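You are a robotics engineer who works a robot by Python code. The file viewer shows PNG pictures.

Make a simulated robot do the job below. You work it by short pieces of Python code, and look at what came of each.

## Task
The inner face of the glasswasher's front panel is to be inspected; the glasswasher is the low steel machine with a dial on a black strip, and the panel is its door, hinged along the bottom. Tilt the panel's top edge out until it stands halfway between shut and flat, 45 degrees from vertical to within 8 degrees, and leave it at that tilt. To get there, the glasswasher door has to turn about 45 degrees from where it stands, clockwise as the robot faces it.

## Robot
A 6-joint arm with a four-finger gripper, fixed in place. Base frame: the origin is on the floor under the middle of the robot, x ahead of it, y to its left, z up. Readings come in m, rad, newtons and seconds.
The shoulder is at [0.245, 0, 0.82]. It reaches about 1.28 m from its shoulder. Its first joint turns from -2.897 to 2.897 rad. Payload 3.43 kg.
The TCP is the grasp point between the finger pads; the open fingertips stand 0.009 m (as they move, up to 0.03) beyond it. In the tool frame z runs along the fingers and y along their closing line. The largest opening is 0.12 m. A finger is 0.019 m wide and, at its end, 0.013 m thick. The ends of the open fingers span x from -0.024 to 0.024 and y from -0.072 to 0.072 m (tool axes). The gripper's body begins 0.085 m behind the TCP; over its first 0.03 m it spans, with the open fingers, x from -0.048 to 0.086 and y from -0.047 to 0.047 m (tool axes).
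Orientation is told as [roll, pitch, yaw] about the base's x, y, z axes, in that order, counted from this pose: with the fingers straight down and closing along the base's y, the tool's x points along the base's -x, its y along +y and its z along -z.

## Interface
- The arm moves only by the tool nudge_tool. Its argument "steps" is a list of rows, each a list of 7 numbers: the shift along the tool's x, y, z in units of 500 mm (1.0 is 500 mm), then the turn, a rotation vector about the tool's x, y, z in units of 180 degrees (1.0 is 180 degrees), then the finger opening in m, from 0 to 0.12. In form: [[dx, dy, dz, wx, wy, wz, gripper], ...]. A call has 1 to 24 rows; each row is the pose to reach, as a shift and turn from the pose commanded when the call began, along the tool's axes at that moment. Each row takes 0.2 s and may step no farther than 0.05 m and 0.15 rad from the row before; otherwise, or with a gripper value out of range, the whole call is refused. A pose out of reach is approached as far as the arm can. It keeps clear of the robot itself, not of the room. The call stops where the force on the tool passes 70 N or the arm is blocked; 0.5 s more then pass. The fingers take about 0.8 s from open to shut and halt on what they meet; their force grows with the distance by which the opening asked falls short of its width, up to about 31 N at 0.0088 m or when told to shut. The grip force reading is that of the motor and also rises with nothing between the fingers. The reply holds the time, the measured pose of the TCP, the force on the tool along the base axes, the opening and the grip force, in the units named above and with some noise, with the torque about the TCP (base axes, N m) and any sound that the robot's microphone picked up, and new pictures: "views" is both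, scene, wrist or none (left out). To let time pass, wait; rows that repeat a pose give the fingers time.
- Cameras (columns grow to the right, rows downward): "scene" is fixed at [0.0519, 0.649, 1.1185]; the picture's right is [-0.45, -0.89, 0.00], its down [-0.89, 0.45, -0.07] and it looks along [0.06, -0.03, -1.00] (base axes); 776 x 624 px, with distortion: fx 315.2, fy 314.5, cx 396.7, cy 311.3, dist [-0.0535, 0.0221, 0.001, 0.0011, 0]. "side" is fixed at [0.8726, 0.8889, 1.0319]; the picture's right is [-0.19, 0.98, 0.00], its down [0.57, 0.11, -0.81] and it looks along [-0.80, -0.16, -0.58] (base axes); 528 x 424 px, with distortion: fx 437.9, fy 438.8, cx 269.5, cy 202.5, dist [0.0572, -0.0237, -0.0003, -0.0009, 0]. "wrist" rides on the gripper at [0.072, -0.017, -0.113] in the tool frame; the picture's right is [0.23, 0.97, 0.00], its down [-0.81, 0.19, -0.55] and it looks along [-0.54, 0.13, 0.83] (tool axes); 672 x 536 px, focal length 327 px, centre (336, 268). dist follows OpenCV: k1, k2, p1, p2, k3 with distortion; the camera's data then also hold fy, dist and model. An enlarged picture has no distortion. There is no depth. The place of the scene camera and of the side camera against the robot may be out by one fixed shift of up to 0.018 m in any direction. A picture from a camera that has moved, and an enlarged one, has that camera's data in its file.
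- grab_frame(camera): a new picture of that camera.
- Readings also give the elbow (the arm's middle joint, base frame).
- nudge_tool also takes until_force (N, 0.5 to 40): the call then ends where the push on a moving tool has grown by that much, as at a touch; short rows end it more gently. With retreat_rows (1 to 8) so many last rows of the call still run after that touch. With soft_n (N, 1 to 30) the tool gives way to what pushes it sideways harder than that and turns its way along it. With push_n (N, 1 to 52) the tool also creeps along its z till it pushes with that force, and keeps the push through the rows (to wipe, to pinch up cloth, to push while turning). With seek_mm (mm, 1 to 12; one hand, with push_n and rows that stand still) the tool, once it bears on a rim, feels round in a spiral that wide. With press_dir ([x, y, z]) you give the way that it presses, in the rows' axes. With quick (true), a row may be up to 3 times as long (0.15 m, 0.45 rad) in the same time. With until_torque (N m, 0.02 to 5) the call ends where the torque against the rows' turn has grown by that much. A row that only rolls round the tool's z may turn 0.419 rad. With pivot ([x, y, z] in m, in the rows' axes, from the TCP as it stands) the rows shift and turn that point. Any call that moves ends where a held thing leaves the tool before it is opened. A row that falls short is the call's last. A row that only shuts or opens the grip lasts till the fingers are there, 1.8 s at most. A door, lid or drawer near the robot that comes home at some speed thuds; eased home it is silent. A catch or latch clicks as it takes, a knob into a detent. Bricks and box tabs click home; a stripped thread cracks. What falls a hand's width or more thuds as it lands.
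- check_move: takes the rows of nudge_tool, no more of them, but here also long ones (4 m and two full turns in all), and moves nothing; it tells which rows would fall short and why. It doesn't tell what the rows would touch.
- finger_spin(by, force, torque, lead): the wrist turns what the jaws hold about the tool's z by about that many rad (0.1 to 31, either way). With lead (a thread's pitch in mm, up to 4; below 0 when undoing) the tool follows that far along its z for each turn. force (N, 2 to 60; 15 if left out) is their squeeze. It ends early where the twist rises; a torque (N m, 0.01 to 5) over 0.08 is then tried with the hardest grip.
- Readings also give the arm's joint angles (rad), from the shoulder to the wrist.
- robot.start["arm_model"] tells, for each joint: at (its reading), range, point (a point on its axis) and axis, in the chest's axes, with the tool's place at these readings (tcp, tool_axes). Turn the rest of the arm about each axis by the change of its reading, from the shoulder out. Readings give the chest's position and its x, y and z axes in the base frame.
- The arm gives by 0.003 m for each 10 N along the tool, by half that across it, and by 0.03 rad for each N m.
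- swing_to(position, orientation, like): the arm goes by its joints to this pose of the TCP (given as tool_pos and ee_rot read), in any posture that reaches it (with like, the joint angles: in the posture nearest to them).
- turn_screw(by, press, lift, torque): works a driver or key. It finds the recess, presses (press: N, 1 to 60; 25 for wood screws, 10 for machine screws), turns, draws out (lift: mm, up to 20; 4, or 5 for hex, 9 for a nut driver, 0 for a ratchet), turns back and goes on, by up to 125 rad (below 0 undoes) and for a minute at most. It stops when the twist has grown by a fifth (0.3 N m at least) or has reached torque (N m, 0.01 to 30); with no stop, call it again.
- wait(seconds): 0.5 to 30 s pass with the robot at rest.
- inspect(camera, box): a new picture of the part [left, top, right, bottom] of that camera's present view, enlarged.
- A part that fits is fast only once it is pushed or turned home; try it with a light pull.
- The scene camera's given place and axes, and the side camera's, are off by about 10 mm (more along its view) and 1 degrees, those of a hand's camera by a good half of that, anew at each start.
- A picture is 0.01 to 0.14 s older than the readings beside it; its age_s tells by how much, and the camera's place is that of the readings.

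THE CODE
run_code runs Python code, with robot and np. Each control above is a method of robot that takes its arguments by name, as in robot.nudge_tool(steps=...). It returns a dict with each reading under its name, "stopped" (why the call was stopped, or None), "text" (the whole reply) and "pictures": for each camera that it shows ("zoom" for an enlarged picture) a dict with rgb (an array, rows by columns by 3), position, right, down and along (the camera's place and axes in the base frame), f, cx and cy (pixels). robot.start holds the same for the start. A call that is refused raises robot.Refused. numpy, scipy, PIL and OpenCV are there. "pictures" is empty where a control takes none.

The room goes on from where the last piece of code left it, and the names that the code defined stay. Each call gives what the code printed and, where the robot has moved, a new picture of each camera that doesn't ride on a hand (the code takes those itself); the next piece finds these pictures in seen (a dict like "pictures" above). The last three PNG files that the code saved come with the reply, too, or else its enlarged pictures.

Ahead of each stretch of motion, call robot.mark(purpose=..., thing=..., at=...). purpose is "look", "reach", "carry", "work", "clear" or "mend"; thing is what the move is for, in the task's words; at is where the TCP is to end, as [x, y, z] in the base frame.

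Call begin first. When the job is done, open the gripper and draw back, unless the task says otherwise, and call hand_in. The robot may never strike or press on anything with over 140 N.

Request:
begin()

```text
The code runs in /workdir/runs/start0.
time_s: 0.0
tool_pos: [-0.1448, 0.5471, 0.7682]
ee_rot: [0.004, 0.002, 0.0]
force: [-0.2, 0.4, 0.2]
moment: [0.02, -0.01, 0.03]
finger_gap: 0.1197
finger_force: 0.1
joint angles: [-2.208, 0.459, 0.0, 2.192, -0.01, 1.576, 2.208]
elbow: [0.1152, 0.175, 1.2652]
chest position: [0.2563, 0.0, 0.8171]
chest axes: [[0.9999, 0.0, -0.0131], [0.0, 1.0, -0.0001], [0.0131, 0.0001, 0.9999]]
at 0 s; pictures: scene, side
```

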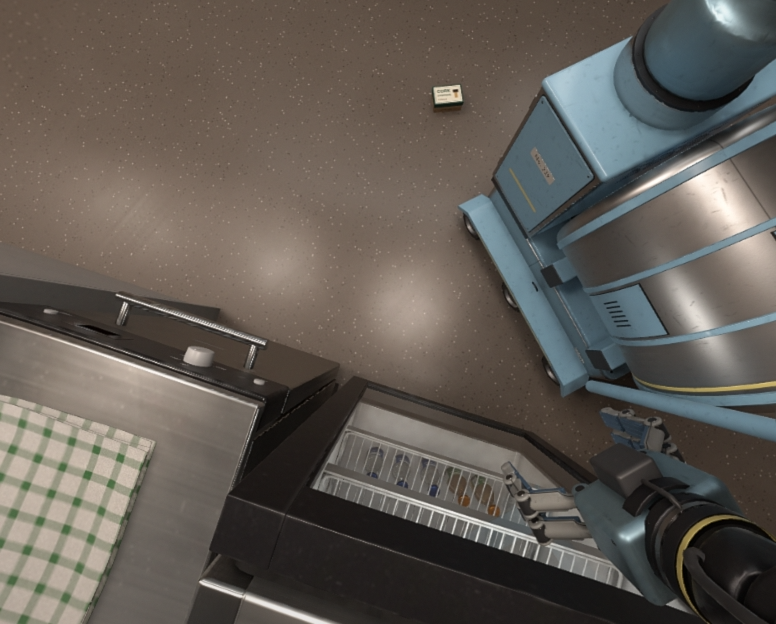

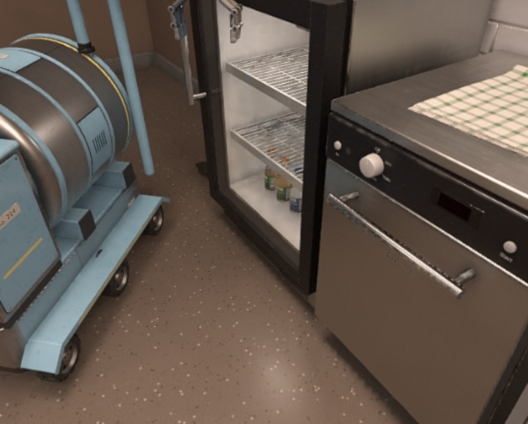

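```python
print(robot.start.keys())
print(robot.start['text'])
print(robot.start['arm_model'])
for k,p in robot.start['pictures'].items():
    print(k,{a:b for a,b in p.items() if a!='rgb'})
from PIL import Image
r=robot.grab_frame(camera='wrist')
p=r['pictures']['wrist']; print({a:b for a,b in p.items() if a!='rgb'})
Image.fromarray(p['rgb']).save('w0.png')
for k in ['scene','side']:
    im=Image.fromarray(robot.start['pictures'][k]['rgb']); im.resize((im.width*2,im.height*2),Image.LANCZOS).save(k+'0.png')
```

```text
dict_keys(['stopped', 'text', 'time_s', 'tool_pos', 'ee_rot', 'force', 'moment', 'finger_gap', 'finger_force', 'joint angles', 'elbow', 'chest position', 'chest axes', 'pictures', 'arm_model'])
time_s: 0.0
tool_pos: [-0.1448, 0.5471, 0.7682]
ee_rot: [0.004, 0.002, 0.0]
force: [-0.2, 0.4, 0.2]
moment: [0.02, -0.01, 0.03]
finger_gap: 0.1197
finger_force: 0.1
joint angles: [-2.208, 0.459, 0.0, 2.192, -0.01, 1.576, 2.208]
elbow: [0.1152, 0.175, 1.2652]
chest position: [0.2563, 0.0, 0.8171]
chest axes: [[0.9999, 0.0, -0.0131], [0.0, 1.0, -0.0001], [0.0131, 0.0001, 0.9999]]
{'at': [-2.20837, 0.45815, 0.0, 2.19231, -0.0103, 1.57673, 2.20854], 'range': [[-2.86234, 2.86234], [-0.90757, 1.46608], [0.0, 0.0], [0.48869, 2.9147], [-2.86234, 2.86234], [-2.00713, 2.00713], [-3.00197, 3.00197]], 'point': [[-0.0087, 0.0, -0.1566], [-0.0108, -0.0001, 0.0034], [-0.0519, 0.0531, 0.1369], [-0.1478, 0.177, 0.4485], [-0.3582, 0.4656, 0.1885], [-0.4177, 0.546, 0.1877], [-0.416, 0.5461, 0.1227]], 'axis': [[0.0131, 0.0001, -0.9999], [0.0, 0.0, 0.0], [0.0, 0.0, 0.0], [0.0, 0.0, 0.0], [-0.5951, 0.8036, -0.0077], [-0.8033, -0.5952, -0.0209], [0.0249, 0.0014, -0.9997]], 'slides': [False, False, False, False, False, False, False], 'tcp': [-0.4116, 0.5463, -0.0552], 'tool_axes': [[-0.9997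, 0.0002, -0.0249], [0.0002, 1.0, 0.0014], [0.0249, 0.0014, -0.9997]]}
scene {'position': array([0.0519, 0.649 , 1.1185]), 'right': array([-0.4534, -0.8913,  0.    ]), 'down': array([-0.8893,  0.4524, -0.0663]), 'along': array([ 0.0591, -0.0301, -0.9978]), 'f': 315.2, 'cx': 396.7, 'cy': 311.3, 'fy': 314.5, 'dist': array([-0.0535,  0.0221,  0.001 ,  0.0011,  0.    ]), 'model': 'radial', 'age_s': 0.124}
wrist {'position': array([-0.2174,  0.5273,  0.8822]), 'right': array([-0.2301,  0.9732,  0.0019]), 'down': array([0.8124, 0.191 , 0.5509]), 'along': array([ 0.5357,  0.1284, -0.8345]), 'f': 326.7, 'cx': 336.0, 'cy': 268.0, 'age_s': 0.132}
side {'position': array([0.8726, 0.8889, 1.0319]), 'right': array([-0.1926,  0.9813,  0.    ]), 'down': array([ 0.571 ,  0.1121, -0.8133]), 'along': array([-0.7981, -0.1566, -0.5819]), 'f': 437.9, 'cx': 269.5, 'cy': 202.5, 'fy': 438.8, 'dist': array([ 0.0572, -0.0237, -0.0003, -0.0009,  0.    ]), 'model': 'radial', 'age_s': 0.126}
{'position': array([-0.2174,  0.5273,  0.8822]), 'right': array([-0.2301,  0.9732,  0.0019]), 'down': array([0.8124, 0.191 , 0.5509]), 'along': array([ 0.5357,  0.1284, -0.8345]), 'f': 326.7, 'cx': 336.0, 'cy': 268.0, 'age_s': 0.132}
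at 0 s; pictures: w0.png, scene0.png, side0.png
```

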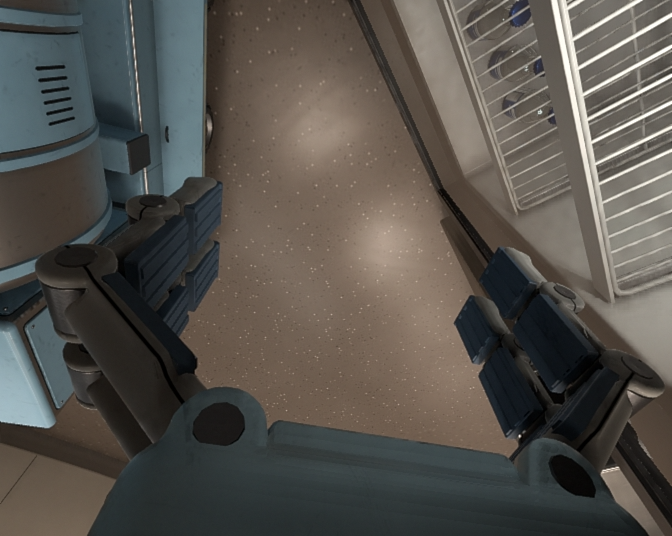

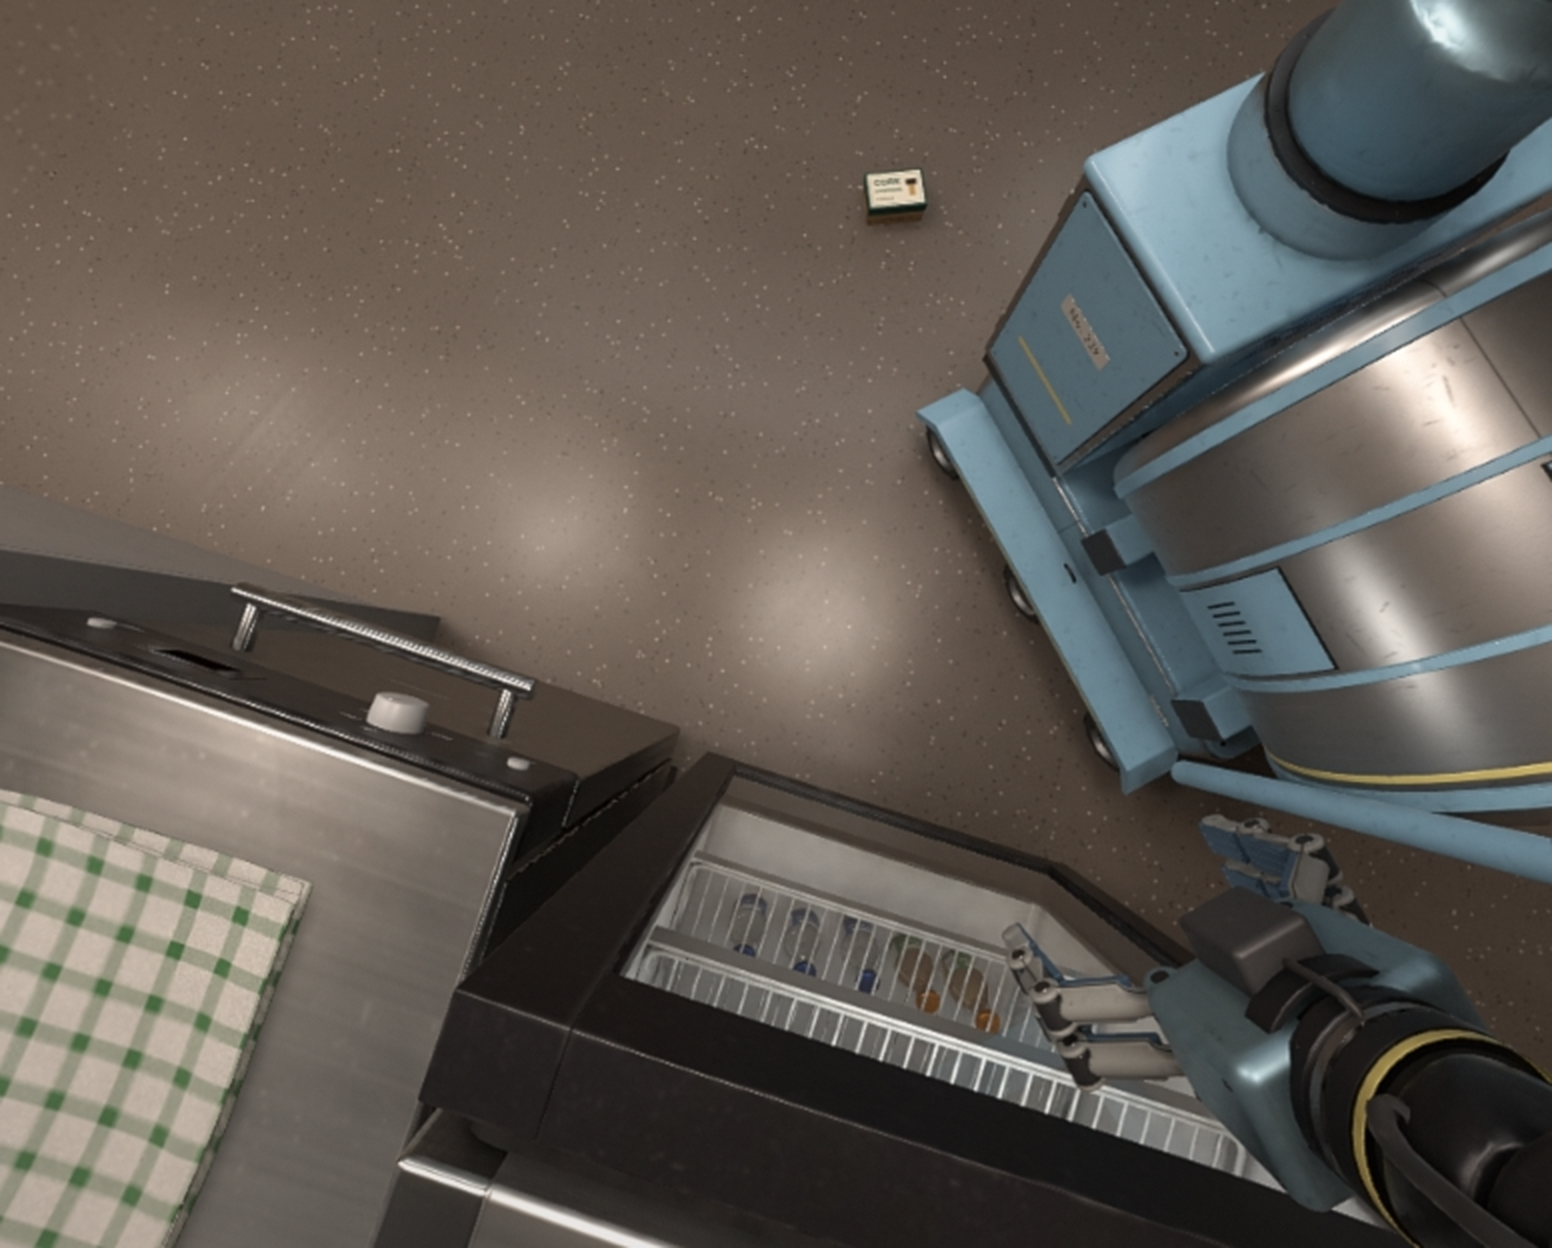

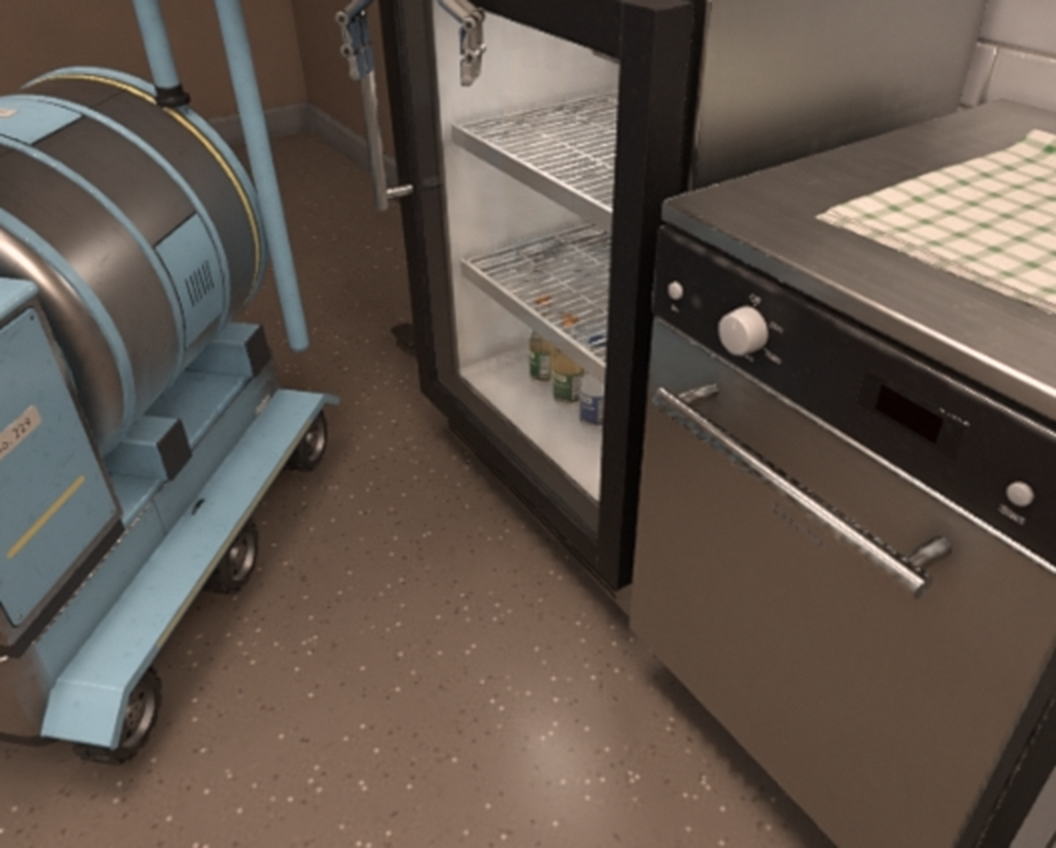

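```python
Z={}
def zoom(cam,box,name):
    r=robot.inspect(camera=cam,box=box); p=r['pictures']['zoom']; Z[name]=p
    Image.fromarray(p['rgb']).save(name+'.png'); print(name,p['rgb'].shape,{a:b for a,b in p.items() if a!='rgb'}); return p
zoom('scene',[90,260,370,470],'sc_h')
zoom('side',[300,90,528,320],'si_h')
zoom('side',[290,250,528,424],'si_b')
```

```text
sc_h (628, 776, 3) {'position': array([0.0519, 0.649 , 1.1185]), 'right': array([-0.4534, -0.8913,  0.    ]), 'down': array([-0.8893,  0.4524, -0.0663]), 'along': array([ 0.0591, -0.0301, -0.9978]), 'f': 839.7, 'cx': 847.2, 'cy': 166.9, 'age_s': 0.124}
si_h (425, 528, 3) {'position': array([0.8726, 0.8889, 1.0319]), 'right': array([-0.1926,  0.9813,  0.    ]), 'down': array([ 0.571 ,  0.1121, -0.8133]), 'along': array([-0.7981, -0.1566, -0.5819]), 'f': 813.7, 'cx': 21.8, 'cy': 207.7, 'age_s': 0.126}
si_b (425, 528, 3) {'position': array([0.8726, 0.8889, 1.0319]), 'right': array([-0.1926,  0.9813,  0.    ]), 'down': array([ 0.571 ,  0.1121, -0.8133]), 'along': array([-0.7981, -0.1566, -0.5819]), 'f': 987.3, 'cx': -46.0, 'cy': -69.4, 'age_s': 0.126}
at 0 s; pictures: sc_h.png, si_h.png, si_b.png
```

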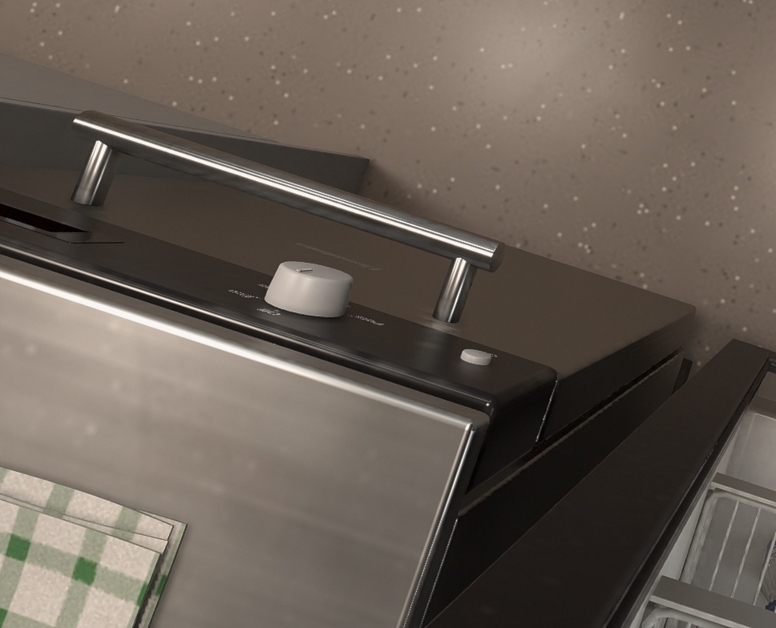

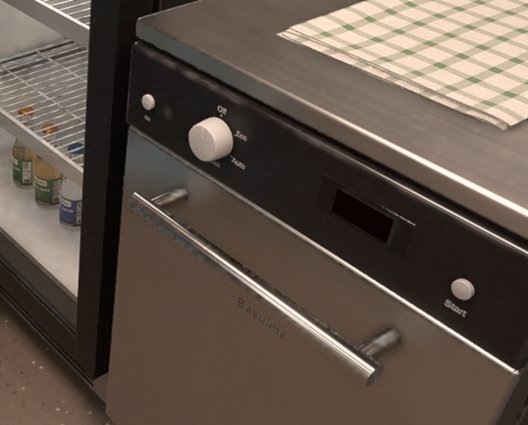

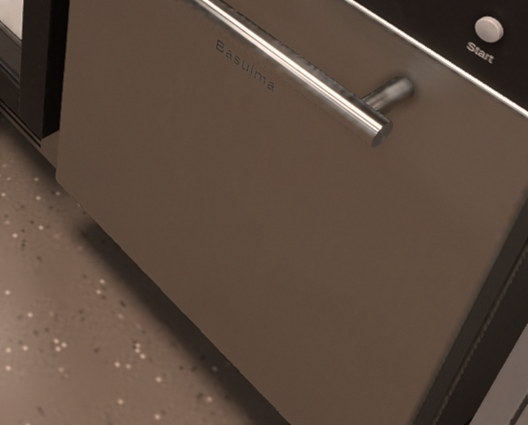

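```python
import cv2
def ray(p,u,v):
    if 'dist' in p:
        K=np.array([[p['f'],0,p['cx']],[0,p.get('fy',p['f']),p['cy']],[0,0,1]])
        x,y=cv2.undistortPoints(np.array([[[u,v]]],float),K,np.array(p['dist']))[0,0]
    else:
        x=(u-p['cx'])/p['f']; y=(v-p['cy'])/p['f']
    d=np.array(p['along'])+x*np.array(p['right'])+y*np.array(p['down'])
    return np.array(p['position']),d/np.linalg.norm(d)
def tri(*rs):
    A=np.zeros((3,3));b=np.zeros(3)
    for o,d in rs:
        M=np.eye(3)-np.outer(d,d);A+=M;b+=M@o
    X=np.linalg.solve(A,b)
    return X,[round(float(np.linalg.norm(np.cross(X-o,d))),4) for o,d in rs]
def proj(p,X):
    d=np.array(X)-p['position']; x,y,z=d@p['right'],d@p['down'],d@p['along']
    if 'dist' in p:
        K=np.array([[p['f'],0,p['cx']],[0,p.get('fy',p['f']),p['cy']],[0,0,1]])
        return cv2.projectPoints(np.array([[x,y,z]]),np.zeros(3),np.zeros(3),K,np.array(p['dist']))[0][0,0]
    return np.array([p['cx']+p['f']*x/z,p['cy']+p['f']*y/z])
np.set_printoptions(precision=4,suppress=True)
pts={'barL':(('sc_h',498,257),('si_h',135,198)),
'barR':(('sc_h',77,122),('si_h',374,374)),
'postL':(('sc_h',446,318),('si_h',182,193)),
'postR':(('sc_h',86,201),('si_h',393,336)),
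'btnOn':(('sc_h',476,353),('si_h',147,102)),
'dial':(('sc_h',316,271),('si_h',204,141)),
'stripBL':(('sc_h',555,373),('si_h',127,124)),
'stripTL':(('sc_h',493,402),('si_h',134,44)),
'doorBL':(('sc_h',696,308),('si_b',56,180)),
'cloth':(('sc_h',187,523),('si_h',278,35)),
}
P={}
for k,(a,b) in pts.items():
    X,e=tri(ray(Z[a[0]],*a[1:]),ray(Z[b[0]],*b[1:]));P[k]=X;print(k,X,e)
d=P['barR']-P['barL'];print(d,np.linalg.norm(d),np.degrees(np.arctan2(d[1],d[0])))
zoom('scene',[280,330,380,430],'sc_c')
zoom('side',[295,280,365,350],'si_c')
zoom('side',[150,0,270,70],'si_g')
```

```text
barL [0.1416 0.8732 0.5306] [0.0033, 0.0033]
barR [0.3586 1.0895 0.5339] [0.0067, 0.0067]
postL [0.1201 0.9231 0.5297] [0.0039, 0.0039]
postR [0.3068 1.1116 0.5303] [0.0044, 0.0044]
btnOn [0.0836 0.8747 0.6172] [0.0038, 0.0038]
dial [0.1679 0.9346 0.625 ] [0.0034, 0.0034]
stripBL [0.0523 0.8551 0.5708] [0.005, 0.005]
stripTL [0.0533 0.854  0.669 ] [0.0037, 0.0037]
doorBL [0.044  0.86   0.0658] [0.0044, 0.0044]
cloth [0.0682 0.9972 0.6985] [0.0038, 0.0038]
[0.217  0.2164 0.0033] 0.30644954685738374 44.914985833588815
sc_c (628, 776, 3) {'position': array([0.0519, 0.649 , 1.1185]), 'right': array([-0.4534, -0.8913,  0.    ]), 'down': array([-0.8893,  0.4524, -0.0663]), 'along': array([ 0.0591, -0.0301, -0.9978]), 'f': 1946.3, 'cx': 805.1, 'cy': -115.9, 'age_s': 0.124}
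si_c (425, 528, 3) {'position': array([0.8726, 0.8889, 1.0319]), 'right': array([-0.1926,  0.9813,  0.    ]), 'down': array([ 0.571 ,  0.1121, -0.8133]), 'along': array([-0.7981, -0.1566, -0.5819]), 'f': 2686.8, 'cx': -106.0, 'cy': -473.0, 'age_s': 0.126}
si_g (425, 528, 3) {'position': array([0.8726, 0.8889, 1.0319]), 'right': array([-0.1926,  0.9813,  0.    ]), 'down': array([ 0.571 ,  0.1121, -0.8133]), 'along': array([-0.7981, -0.1566, -0.5819]), 'f': 1944.2, 'cx': 525.3, 'cy': 946.7, 'age_s': 0.126}
at 0 s; pictures: sc_c.png, si_c.png, si_g.png
```

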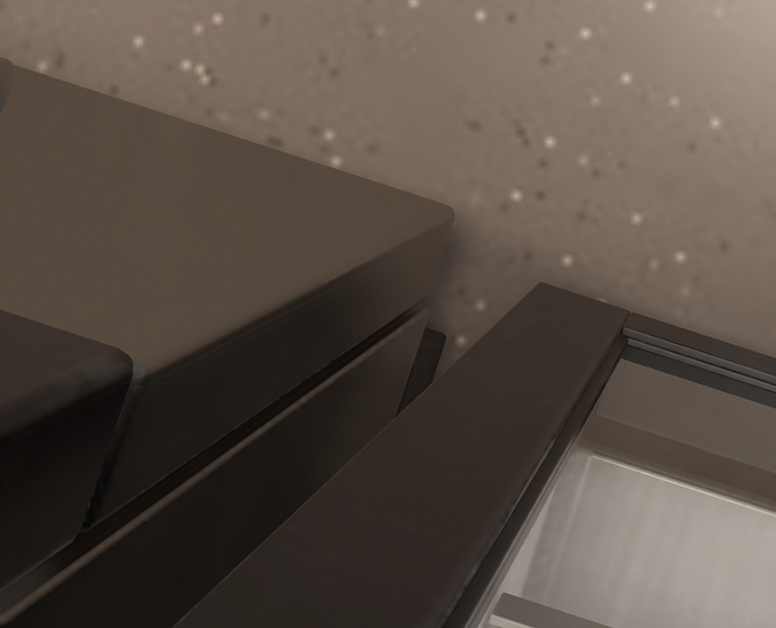

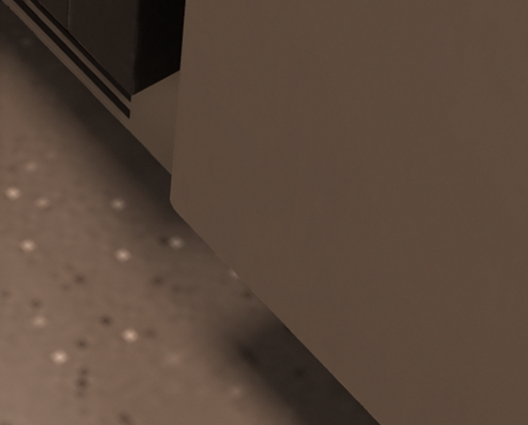

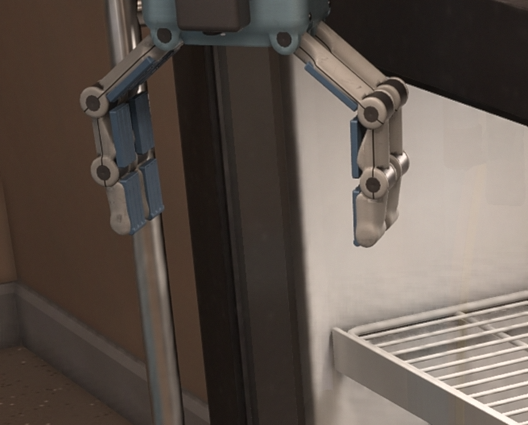

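```python
from scipy.spatial.transform import Rotation as Rot, Slerp
S=robot.start['pictures']
n=np.array([1,-1,0])/2**.5; a=np.array([1,1,0])/2**.5; up=np.array([0,0,1.])
for k,(u,v) in {'fridgeTop':((228,494),(328,5)),'fridgeBot':((355,377),(308,294))}.items():
    X,e=tri(ray(S['scene'],*u),ray(S['side'],*v));print(k,X,e,X@n,X@a)
X,e=tri(ray(Z['sc_c'],541,282),ray(Z['si_c'],133,96));print('fridge bot',X,e,X@n,X@a)
X,e=tri(ray(Z['sc_c'],458,209),ray(Z['si_c'],170,206));print('door bot',X,e,X@n,X@a)
for k in P: print(k, round(P[k]@n,4), round(P[k]@a,4), round(P[k][2],4))
R0=np.diag([-1.,1,-1])
def Rof(r): return Rot.from_euler('xyz',r['ee_rot']).as_matrix()@R0
p0=np.array(robot.start['tool_pos']);Rs=Rof(robot.start)
print('tcp',p0@n,p0@a)
for sx in (-1,1):
  for sy in (-1,1):
    X=p0+Rs@np.array([.0145*sx,.066*sy,.009]);print(sx,sy,proj(Z['si_g'],X),proj(S['scene'],X))
zoom('scene',[480,380,700,570],'sc_g')
for sx in (-1,1):
  for sy in (-1,1):
    X=p0+Rs@np.array([.0145*sx,.066*sy,.009]);print(sx,sy,proj(Z['sc_g'],X))
```

```text
fridgeTop [-0.0031  0.8296  0.8555] [0.0037, 0.0037] -0.5887429716372472 0.5844275024126351
fridgeBot [-0.0159  0.8331  0.0757] [0.0046, 0.0046] -0.600334039330112 0.5778927519970675
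fridge bot [-0.0102  0.8345  0.0748] [0.0037, 0.0037] -0.5973326334648372 0.5828943866103725
door bot [0.044  0.8587 0.0652] [0.0037, 0.0037] -0.5760540919746931 0.6383220247056272
barL -0.5173 0.7175 0.5306
barR -0.5168 1.024 0.5339
postL -0.5678 0.7376 0.5297
postR -0.5691 1.003 0.5303
btnOn -0.5594 0.6776 0.6172
dial -0.5421 0.7795 0.625
stripBL -0.5676 0.6416 0.5708
stripTL -0.5661 0.6416 0.669
doorBL -0.577 0.6392 0.0658
cloth -0.6569 0.7533 0.6985
tcp -0.48924718190297223 0.28446905807134804
-1 -1 [131.9978 193.5409] [600.0402 407.4331]
-1 1 [375.0544 205.649 ] [498.9655 462.2872]
1 -1 [151.0647 179.3194] [612.0587 430.2384]
1 1 [389.0326 190.8635] [510.8832 485.4996]
sc_g (628, 776, 3) {'position': array([0.0519, 0.649 , 1.1185]), 'right': array([-0.4534, -0.8913,  0.    ]), 'down': array([-0.8893,  0.4524, -0.0663]), 'along': array([ 0.0591, -0.0301, -0.9978]), 'f': 1002.5, 'cx': -241.4, 'cy': -220.0, 'age_s': 0.124}
-1 -1 [417.9736  92.1664]
-1 1 [ 88.1316 267.8316]
1 -1 [458.8195 167.3225]
1 1 [127.8224 344.8602]
at 0 s; pictures: sc_g.png
```

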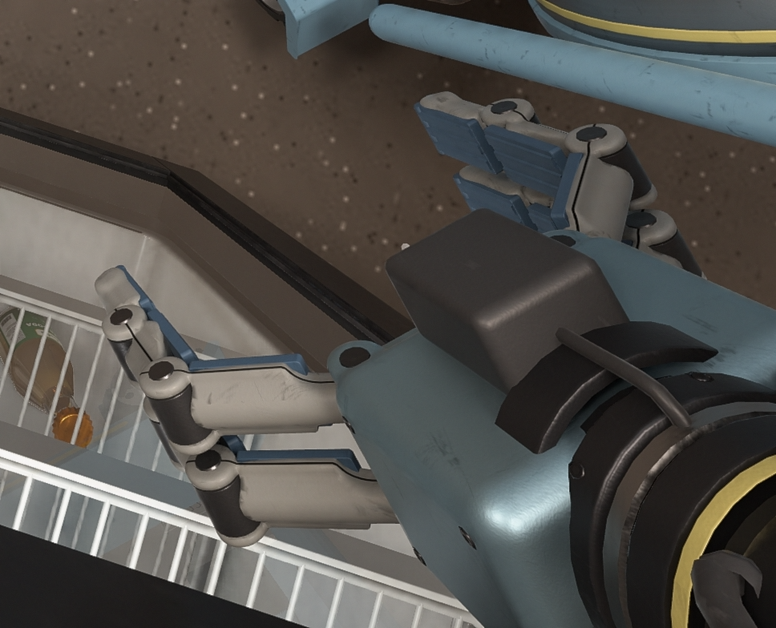

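```python
def Rgrasp(phi,n,a):
    z=-n*np.cos(phi)-up*np.sin(phi); x=-a; y=np.cross(z,x); return np.column_stack([x,y,z])
def rows_for(poses,pc,Rc):
    return [list(map(float,np.r_[Rc.T@(p-pc)/0.5, Rot.from_matrix(Rc.T@R).as_rotvec()/np.pi, g])) for p,R,g in poses]
phi=np.radians(25)
Rg=Rgrasp(phi,n,a)
bar=(P['barL']+P['barR'])/2+np.array([0,0,0.01])
pre=bar-0.12*Rg[:,2]
N=20
sl=Slerp([0,1],Rot.from_matrix([Rs,Rg]))
c1=p0+0.17*a+0.09*n; c2=pre-0.10*Rg[:,2]-0.10*a
poses=[]
for i in range(1,N+1):
    t=i/N; s=t*t*(3-2*t)*0.7+0.3*t
    p=(1-s)**3*p0+3*s*(1-s)**2*c1+3*s*s*(1-s)*c2+s**3*pre
    poses.append((p,sl(s).as_matrix(),0.12+(0.06-0.12)*min(1,s*1.2)))
pp=np.array([p0]+[q[0] for q in poses]);print(np.linalg.norm(np.diff(pp,axis=0),axis=1).max(), pp@n)
rows=rows_for(poses,p0,Rs)
print(robot.check_move(steps=rows)['text'])
H=bar-0.07*n; H[2]=0.085
arc=[(pre,Rg,.06),(bar,Rg,.06)]
for th in np.radians([5,10,15,20,25,30,35,40,45,50]):
    Q=Rot.from_rotvec(a*th).as_matrix(); arc.append((H+Q@(bar-H),Q@Rg,0.))
print(arc[-2][0],arc[-2][1][:,2])
arc.append((arc[-2][0]-0.1*arc[-2][1][:,2],arc[-2][1],.06))
print(robot.check_move(steps=rows_for(arc,p0,Rs))['text'])
```

```text
0.04929270976278846 [-0.4892 -0.4838 -0.4759 -0.4659 -0.4542 -0.4414 -0.4279 -0.4145 -0.4018
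 -0.3904 -0.381  -0.3741 -0.37   -0.3688 -0.3705 -0.3747 -0.3809 -0.3884
 -0.3961 -0.403  -0.4083]
every row is in reach
[0.4642 0.7672 0.3588] [-0.6645  0.6645  0.342 ]
would fall short: row 8, 9, 10, 11, 12, 13 (row 8: joint 2 at its end (1 is at the shoulder); short by 0.028 m and 0.07 rad; no clear posture reaches the last pose from here)
at 0 s; pictures: scene, side
```

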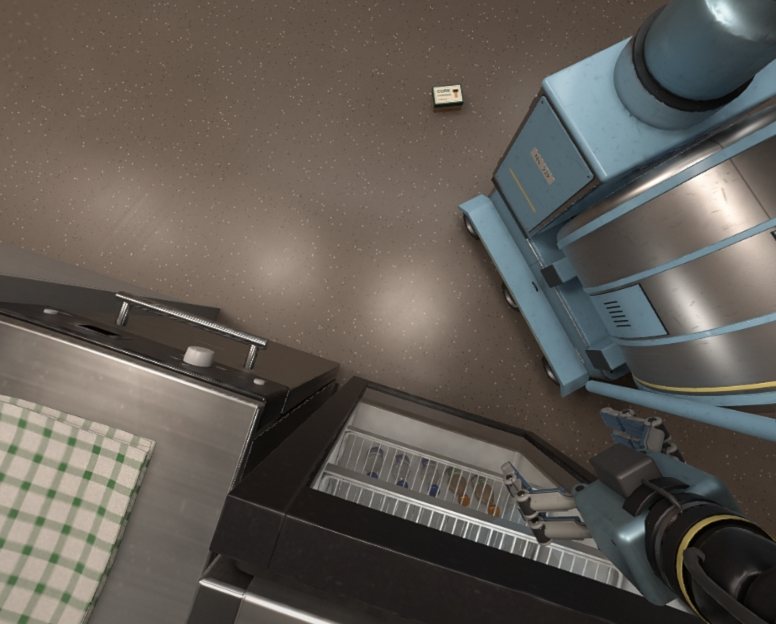

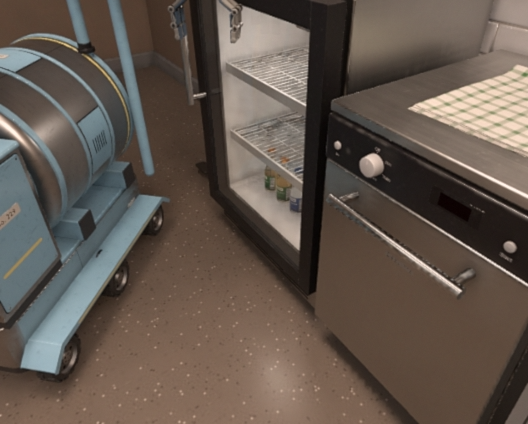

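```python
am=robot.start['arm_model']
Cp=np.array(robot.start['chest position']);Cax=np.array(robot.start['chest axes']).T
pt=np.array([Cp+Cax@np.array(q) for q in am['point']]); ax=np.array([Cax@np.array(q) for q in am['axis']])
tcp0=Cp+Cax@np.array(am['tcp']); T0=Cax@np.array(am['tool_axes']).T
print(pt,ax,tcp0)
L1=np.linalg.norm(pt[3]-pt[1]);L2=np.linalg.norm(pt[5]-pt[3]);L3=np.linalg.norm(tcp0-pt[5]);print(L1,L2,L3)
off=np.arccos((pt[3]-pt[1])[2]/L1)-am['at'][1]
def q2of(p,R):
    w=p-L3*R[:,2]-pt[1]; D=np.linalg.norm(w)
    return np.arccos(w[2]/D)-np.arccos((L1**2+D*D-L2**2)/(2*L1*D))-off
for da in (0,-0.03,-0.05):
  for ph in (50,55,58,60,65):
    Rg_=Rgrasp(np.radians(ph),n,a);o=[]
    for th in np.radians([40,45,48]):
        Q=Rot.from_rotvec(a*th).as_matrix(); g=bar+da*a-0.01*Rg_[:,2]
        o.append(q2of(H+Q@(g-H),Q@Rg_))
    print(da,ph,np.array(o))
Rg_=Rgrasp(np.radians(58),n,a);g=bar-0.02*a-0.01*Rg_[:,2]
arc=[(g-0.1*Rg_[:,2],Rg_,.04),(g,Rg_,.04)]
for th in np.radians([5,10,15,20,25,30,35,40,45]):
    Q=Rot.from_rotvec(a*th).as_matrix(); arc.append((H+Q@(g-H),Q@Rg_,0.))
arc.append((arc[-1][0]-0.12*arc[-1][1][:,2],arc[-1][1],.04))
print(robot.check_move(steps=rows_for(arc,p0,Rs))['text'], [round(q2of(p,R),3) for p,R,_ in arc])
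```

```text
[[ 0.2455 -0.      0.6606]
 [ 0.2455 -0.0001  0.8206]
 [ 0.2062  0.0531  0.9547]
 [ 0.1144  0.177   1.2675]
 [-0.0994  0.4656  1.0102]
 [-0.1589  0.546   1.0102]
 [-0.1581  0.5461  0.9452]] [[ 0.      0.     -1.    ]
 [ 0.      0.      0.    ]
 [ 0.      0.      0.    ]
 [ 0.      0.      0.    ]
 [-0.5951  0.8036  0.    ]
 [-0.8035 -0.5952 -0.0103]
 [ 0.0118  0.0013 -0.9999]] [-0.156   0.5463  0.7672]
0.4982381008747029 0.5263263165576498 0.24297332179827189
0 50 [1.3913 1.4879 1.5507]
0 55 [1.3521 1.4462 1.5075]
0 58 [1.3294 1.4219 1.4823]
0 60 [1.3147 1.406  1.4658]
0 65 [1.2795 1.3677 1.4257]
-0.03 50 [1.367  1.4645 1.5273]
-0.03 55 [1.3274 1.4227 1.4843]
-0.03 58 [1.3044 1.3983 1.4591]
-0.03 60 [1.2895 1.3823 1.4426]
-0.03 65 [1.2537 1.3436 1.4023]
-0.05 50 [1.3528 1.451  1.514 ]
-0.05 55 [1.3128 1.409  1.471 ]
-0.05 58 [1.2896 1.3845 1.4457]
-0.05 60 [1.2745 1.3684 1.4291]
-0.05 65 [1.2382 1.3293 1.3886]
would fall short: row 11, 12 (row 11: joint 2, 3 at its end (1 is at the shoulder); short by 0.029 m and 0.052 rad; no clear posture reaches the last pose from here; it does with the tool turned by [-0.157, -0.105, 0.175] rad about the base axes) [np.float64(0.924), np.float64(1.087), np.float64(1.051), np.float64(1.036), np.float64(1.04), np.float64(1.063), np.float64(1.103), np.float64(1.159), np.float64(1.23), np.float64(1.312), np.float64(1.406), np.float64(1.344)]
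at 0 s; pictures: scene, side
```

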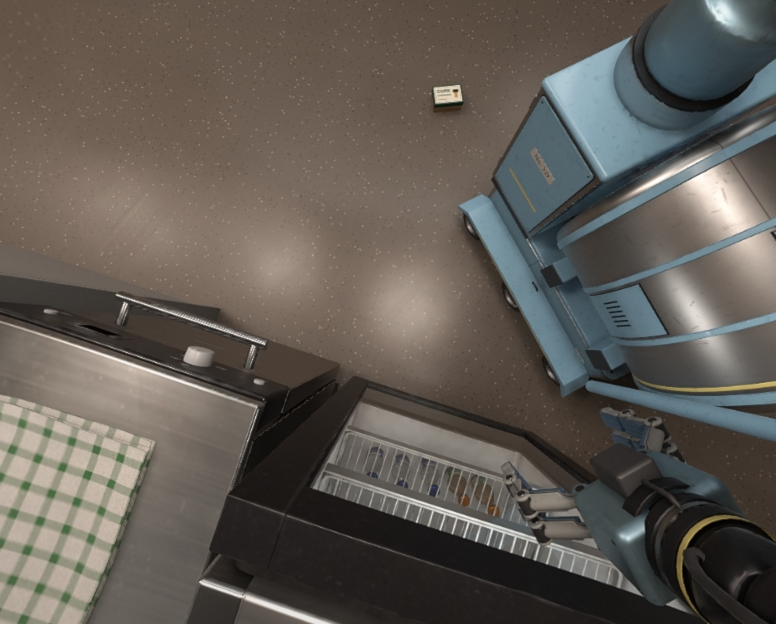

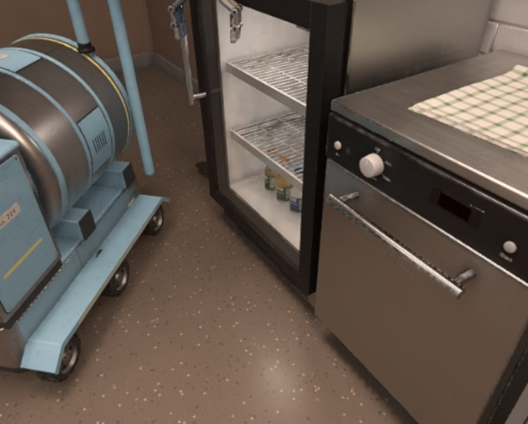

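```python
Lf=np.linalg.norm(pt[4]-pt[3]);Lw=np.linalg.norm(pt[5]-pt[4])
print(Lf,Lw,np.arccos((pt[4]-pt[3])[2]/Lf),off)
def ik(p,R):
    w=p-L3*R[:,2]-pt[1]; r=np.hypot(w[0],w[1])-Lw; z=w[2]; D=np.hypot(r,z); b=np.arctan2(r,z)
    q2=b-np.arccos((L1**2+D*D-Lf**2)/(2*L1*D))-off; q4=b+np.arccos((Lf**2+D*D-L1**2)/(2*Lf*D))
    rad=np.array([w[0],w[1],0])/np.hypot(w[0],w[1])
    return np.array([-np.arctan2(w[1],w[0]),q2,q4,np.arccos(rad@R[:,2])])
print(ik(p0,Rs), ik(tcp0,T0))
for da in (0.09,0.05,0,-0.05):
  for ph in (55,60,65,70,75):
    Rg_=Rgrasp(np.radians(ph),n,a);o=[]
    for th in np.radians([40,43,45,48]):
        Q=Rot.from_rotvec(a*th).as_matrix(); g=bar+da*a-0.01*Rg_[:,2]
        o+=list(ik(H+Q@(g-H),Q@Rg_)[1:3])
    print(da,ph,np.array(o))
print([ik(p,R) for p,R,_ in arc[-3:]])
```

```text
0.44176326929660636 0.10002468215069416 2.1923731881195234 0.0001064270143371071
[-2.1907  0.443   2.1989  1.5664] [-2.2082  0.4581  2.1925  1.5768]
0.09 55 [1.5202 2.6527 1.5789 2.6637 1.6206 2.6674 1.6872 2.667 ]
0.09 60 [1.4809 2.6455 1.5374 2.6603 1.5775 2.6668 1.6417 2.6709]
0.09 65 [1.444  2.6355 1.4982 2.654  1.5368 2.663  1.5986 2.6714]
0.09 70 [1.4098 2.623  1.4616 2.6448 1.4986 2.6563 1.558  2.6686]
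0.09 75 [1.3785 2.6082 1.4277 2.6332 1.4631 2.6469 1.52   2.6628]
0.05 55 [1.4842 2.7474 1.543  2.761  1.5843 2.7667 1.6497 2.7696]
0.05 60 [1.4448 2.7387 1.5018 2.7559 1.5419 2.7641 1.6054 2.7712]
0.05 65 [1.4075 2.7272 1.4625 2.7479 1.5014 2.7586 1.563  2.7696]
0.05 70 [1.3727 2.7133 1.4256 2.7373 1.4631 2.7503 1.5227 2.7651]
0.05 75 [1.3407 2.6972 1.3912 2.7242 1.4273 2.7395 1.4847 2.7577]
0 55 [1.4509 2.8602 1.5106 2.8762 1.5521 2.8836 1.617  2.8894]
0 60 [1.4109 2.8499 1.4691 2.8695 1.5097 2.8794 1.5734 2.8891]
0 65 [1.3727 2.8369 1.4294 2.86   1.469  2.8723 1.5312 2.8858]
0 70 [1.3368 2.8214 1.3916 2.8479 1.4302 2.8626 1.4908 2.8797]
0 75 [1.3035 2.8038 1.3562 2.8334 1.3935 2.8502 1.4523 2.8709]
-0.05 55 [1.429  2.9696 1.49   2.9876 1.5321 2.9961 1.5974 3.0037]
-0.05 60 [1.388  2.9581 1.4479 2.9798 1.4894 2.9909 1.5538 3.0024]
-0.05 65 [1.3487 2.9438 1.4074 2.9691 1.4481 2.9827 1.5115 2.9981]
-0.05 70 [1.3114 2.927  1.3685 2.9557 1.4084 2.9718 1.4705 2.9909]
-0.05 75 [1.2764 2.9078 1.3318 2.9399 1.3706 2.9582 1.4313 2.981 ]
[array([-1.035 ,  1.4164,  2.8981,  1.3337]), array([-0.9913,  1.5171,  2.9265,  1.3703]), array([-0.8216,  1.4579,  2.9536,  1.5356])]
at 0 s; pictures: none, as the robot has not moved
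```

```python
phi=np.radians(70);Rg=Rgrasp(phi,n,a);g=bar-0.01*Rg[:,2]
arc=[(g-0.1*Rg[:,2],Rg,.04),(g,Rg,.04)]
for th in np.radians([5,10,15,20,25,30,35,40,45]):
    Q=Rot.from_rotvec(a*th).as_matrix(); arc.append((H+Q@(g-H),Q@Rg,0.))
arc.append((arc[-1][0]-0.12*arc[-1][1][:,2],arc[-1][1],.04))
t1=robot.check_move(steps=rows_for(arc,p0,Rs))['text'];print(t1)
pre=bar-0.11*Rg[:,2]+0.015*n
N=18
sl=Slerp([0,1],Rot.from_matrix([Rs,Rg]))
c1=p0+0.17*a+0.07*n-0.02*up; c2=pre+0.05*up+0.06*n-0.10*a
poses=[]
for i in range(1,N+1):
    t=i/N; s=t*t*(3-2*t)*0.6+0.4*t
    p=(1-s)**3*p0+3*s*(1-s)**2*c1+3*s*s*(1-s)*c2+s**3*pre
    poses.append((p,sl(s).as_matrix(),0.12+(0.04-0.12)*min(1,s*1.2)))
def bez(p0,c1,c2,p1,N,e=0.8):
    ss=np.linspace(0,1,400)[:,None];B=(1-ss)**3*p0+3*ss*(1-ss)**2*c1+3*ss*ss*(1-ss)*c2+ss**3*p1
    L=np.r_[0,np.cumsum(np.linalg.norm(np.diff(B,axis=0),axis=1))];L/=L[-1]
    t=np.arange(1,N+1)/N;s=e*t*t*(3-2*t)+(1-e)*t
    return s,np.column_stack([np.interp(s,L,B[:,k]) for k in range(3)])
ss,B=bez(p0,c1,c2,pre,N)
poses=[(p,sl(min(1,s)).as_matrix(),0.12+(0.04-0.12)*min(1,s*1.2)) for s,p in zip(ss,B)]
pp=np.vstack([p0,B]);print(np.linalg.norm(np.diff(pp,axis=0),axis=1).max());print(np.column_stack([pp@n,pp@a,pp[:,2]]))
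rows=rows_for(poses,p0,Rs)
t2=robot.check_move(steps=rows)['text'];print(t2)
if 'every row' in t1 and 'every row' in t2:
    robot.mark(purpose='reach',thing="glasswasher door's handle",at=list(map(float,g)))
    r=robot.nudge_tool(steps=rows,views='wrist');print(r['text'])
    pc,Rc=pre.copy(),Rg.copy()
    W1=r['pictures']['wrist'];Image.fromarray(W1['rgb']).save('w1.png')
```

```text
every row is in reach
0.047486344944535235
[[-0.4892  0.2845  0.7682]
 [-0.4851  0.2948  0.767 ]
 [-0.4786  0.3127  0.7647]
 [-0.4705  0.3376  0.7615]
 [-0.4618  0.3685  0.7573]
 [-0.4533  0.4045  0.7521]
 [-0.4454  0.4447  0.7459]
 [-0.4386  0.4881  0.7389]
 [-0.4332  0.5336  0.7312]
 [-0.4294  0.5802  0.7227]
 [-0.4273  0.6267  0.7137]
 [-0.4271  0.6722  0.7042]
 [-0.4289  0.7156  0.6944]
 [-0.4325  0.7556  0.6844]
 [-0.4379  0.7913  0.6746]
 [-0.4448  0.8215  0.6652]
 [-0.4523  0.8452  0.6568]
 [-0.4595  0.8617  0.6499]
 [-0.4644  0.8708  0.6456]]
every row is in reach
time_s: 4.2
tool_pos: [0.2861, 0.9411, 0.6458]
ee_rot: [0.348, 0.0, 0.782]
force: [-0.1, -0.4, -0.1]
moment: [0.03, -0.01, 0.06]
finger_gap: 0.0396
finger_force: 0.0
joint angles: [-1.471, 0.96, 0.0, 2.108, 0.26, 1.351, 0.658]
elbow: [0.2849, 0.4059, 1.1085]
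joints allow a turn about the tool's z of: [2.269, -3.665]
chest position: [0.256, 0.0, 0.8171]
chest axes: [[0.9999, 0.0, -0.0132], [0.0, 1.0, -0.0001], [0.0132, 0.0001, 0.9999]]
at 4 s; pictures: scene, side, w1.png
```

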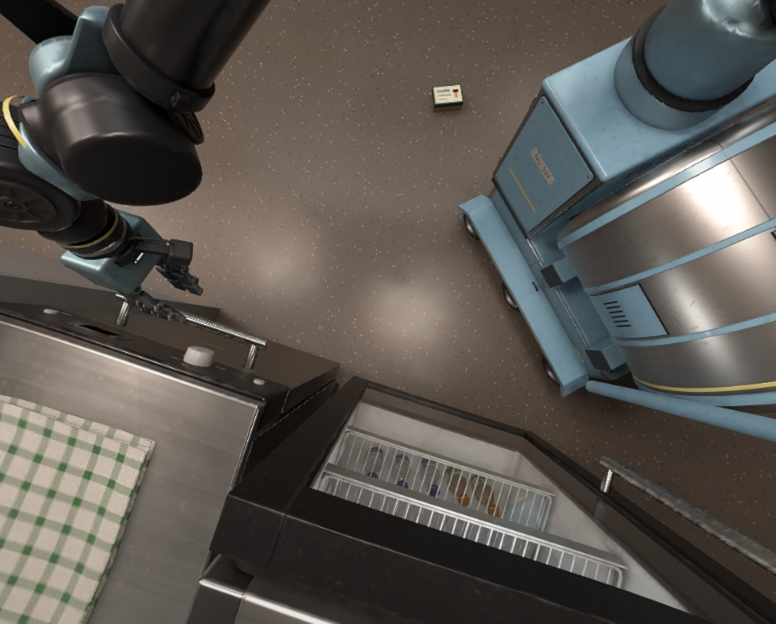

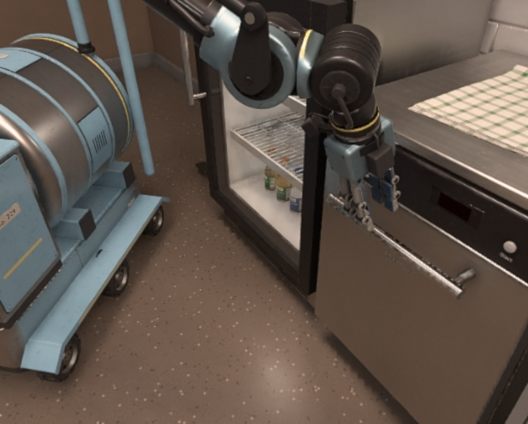

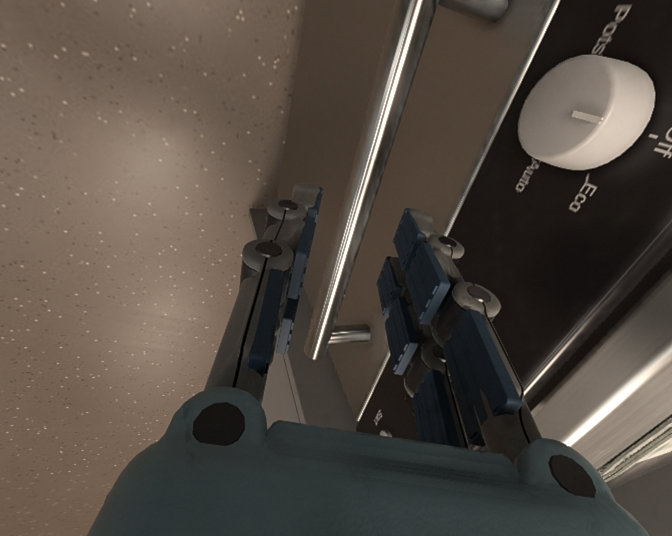

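```python
r1=r
for k in P: print(k,proj(W1,P[k]))
zoom('wrist',[330,0,672,230],'w_a')
zoom('wrist',[270,290,430,450],'w_b')
zoom('scene',[100,230,230,350],'sc_g2')
```

```text
barL [ 429.0838 -120.0785]
barR [312.4988 326.6871]
postL [483.4912 -30.4939]
postR [363.2298 305.4063]
btnOn [ 765.9525 -343.0179]
dial [543.495   58.5253]
stripBL [ 696.4392 -408.5219]
stripTL [ 1658.0824 -1216.0608]
doorBL [311.9191 -86.3651]
cloth [975.1455  77.1667]
w_a (536, 672, 3) {'position': array([0.2748, 0.8517, 0.7473]), 'right': array([-0.8087,  0.4852,  0.3325]), 'down': array([0.5804, 0.5659, 0.5857]), 'along': array([ 0.096 ,  0.6667, -0.7392]), 'f': 641.9, 'cx': 11.8, 'cy': 526.6, 'age_s': 0.115}
w_b (536, 672, 3) {'position': array([0.2748, 0.8517, 0.7473]), 'right': array([-0.8087,  0.4852,  0.3325]), 'down': array([0.5804, 0.5659, 0.5857]), 'along': array([ 0.096 ,  0.6667, -0.7392]), 'f': 1094.5, 'cx': 289.1, 'cy': -73.7, 'age_s': 0.115}
sc_g2 (628, 776, 3) {'position': array([0.0519, 0.649 , 1.1185]), 'right': array([-0.4534, -0.8913,  0.    ]), 'down': array([-0.8893,  0.4524, -0.0663]), 'along': array([ 0.0591, -0.0301, -0.9978]), 'f': 1590.6, 'cx': 1591.6, 'cy': 427.5, 'age_s': 0.107}
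at 4 s; pictures: w_a.png, w_b.png, sc_g2.png
```

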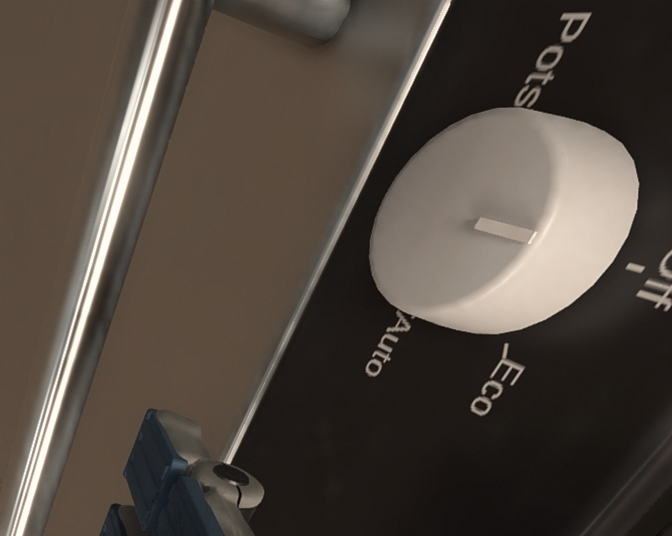

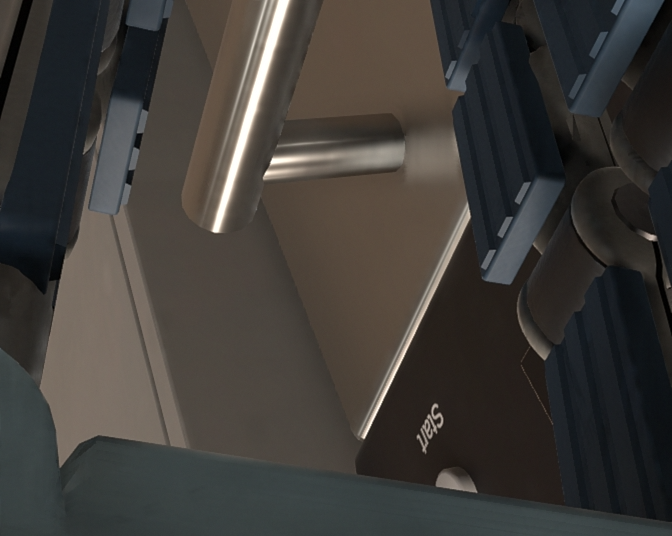

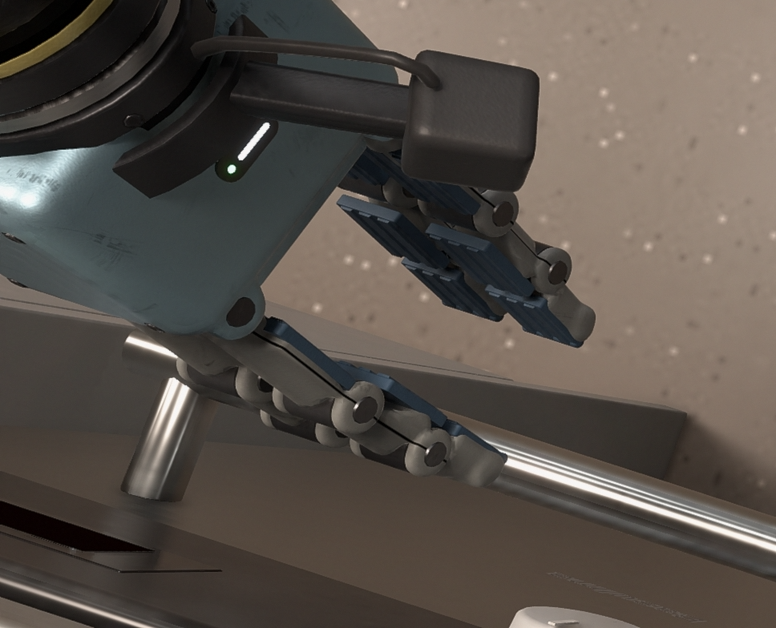

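```python
zoom('side',[325,155,425,245],'si_g2')
p1=np.array(r1['tool_pos']);R1=Rof(r1)
for sx in (-1,1):
  for sy in (-1,1):
    X=p1+R1@np.array([.0145*sx,.02*sy,.029]);print(sx,sy,proj(Z['si_g2'],X),proj(Z['sc_g2'],X),proj(W1,X))
```

```text
si_g2 (425, 528, 3) {'position': array([0.8726, 0.8889, 1.0319]), 'right': array([-0.1926,  0.9813,  0.    ]), 'down': array([ 0.571 ,  0.1121, -0.8133]), 'along': array([-0.7981, -0.1566, -0.5819]), 'f': 2074.8, 'cx': -233.8, 'cy': 224.2, 'age_s': 0.109}
-1 -1 [261.3745 292.073 ] [417.8174 254.9395] [291.7715 247.3409]
-1 1 [347.7571 222.2937] [342.2124 360.8404] [367.7735 262.7564]
1 -1 [200.6844 249.1823] [502.1773 282.9159] [301.85   193.8147]
1 1 [285.4726 181.8453] [429.2039 389.8485] [385.182 212.571]
at 4 s; pictures: si_g2.png
```

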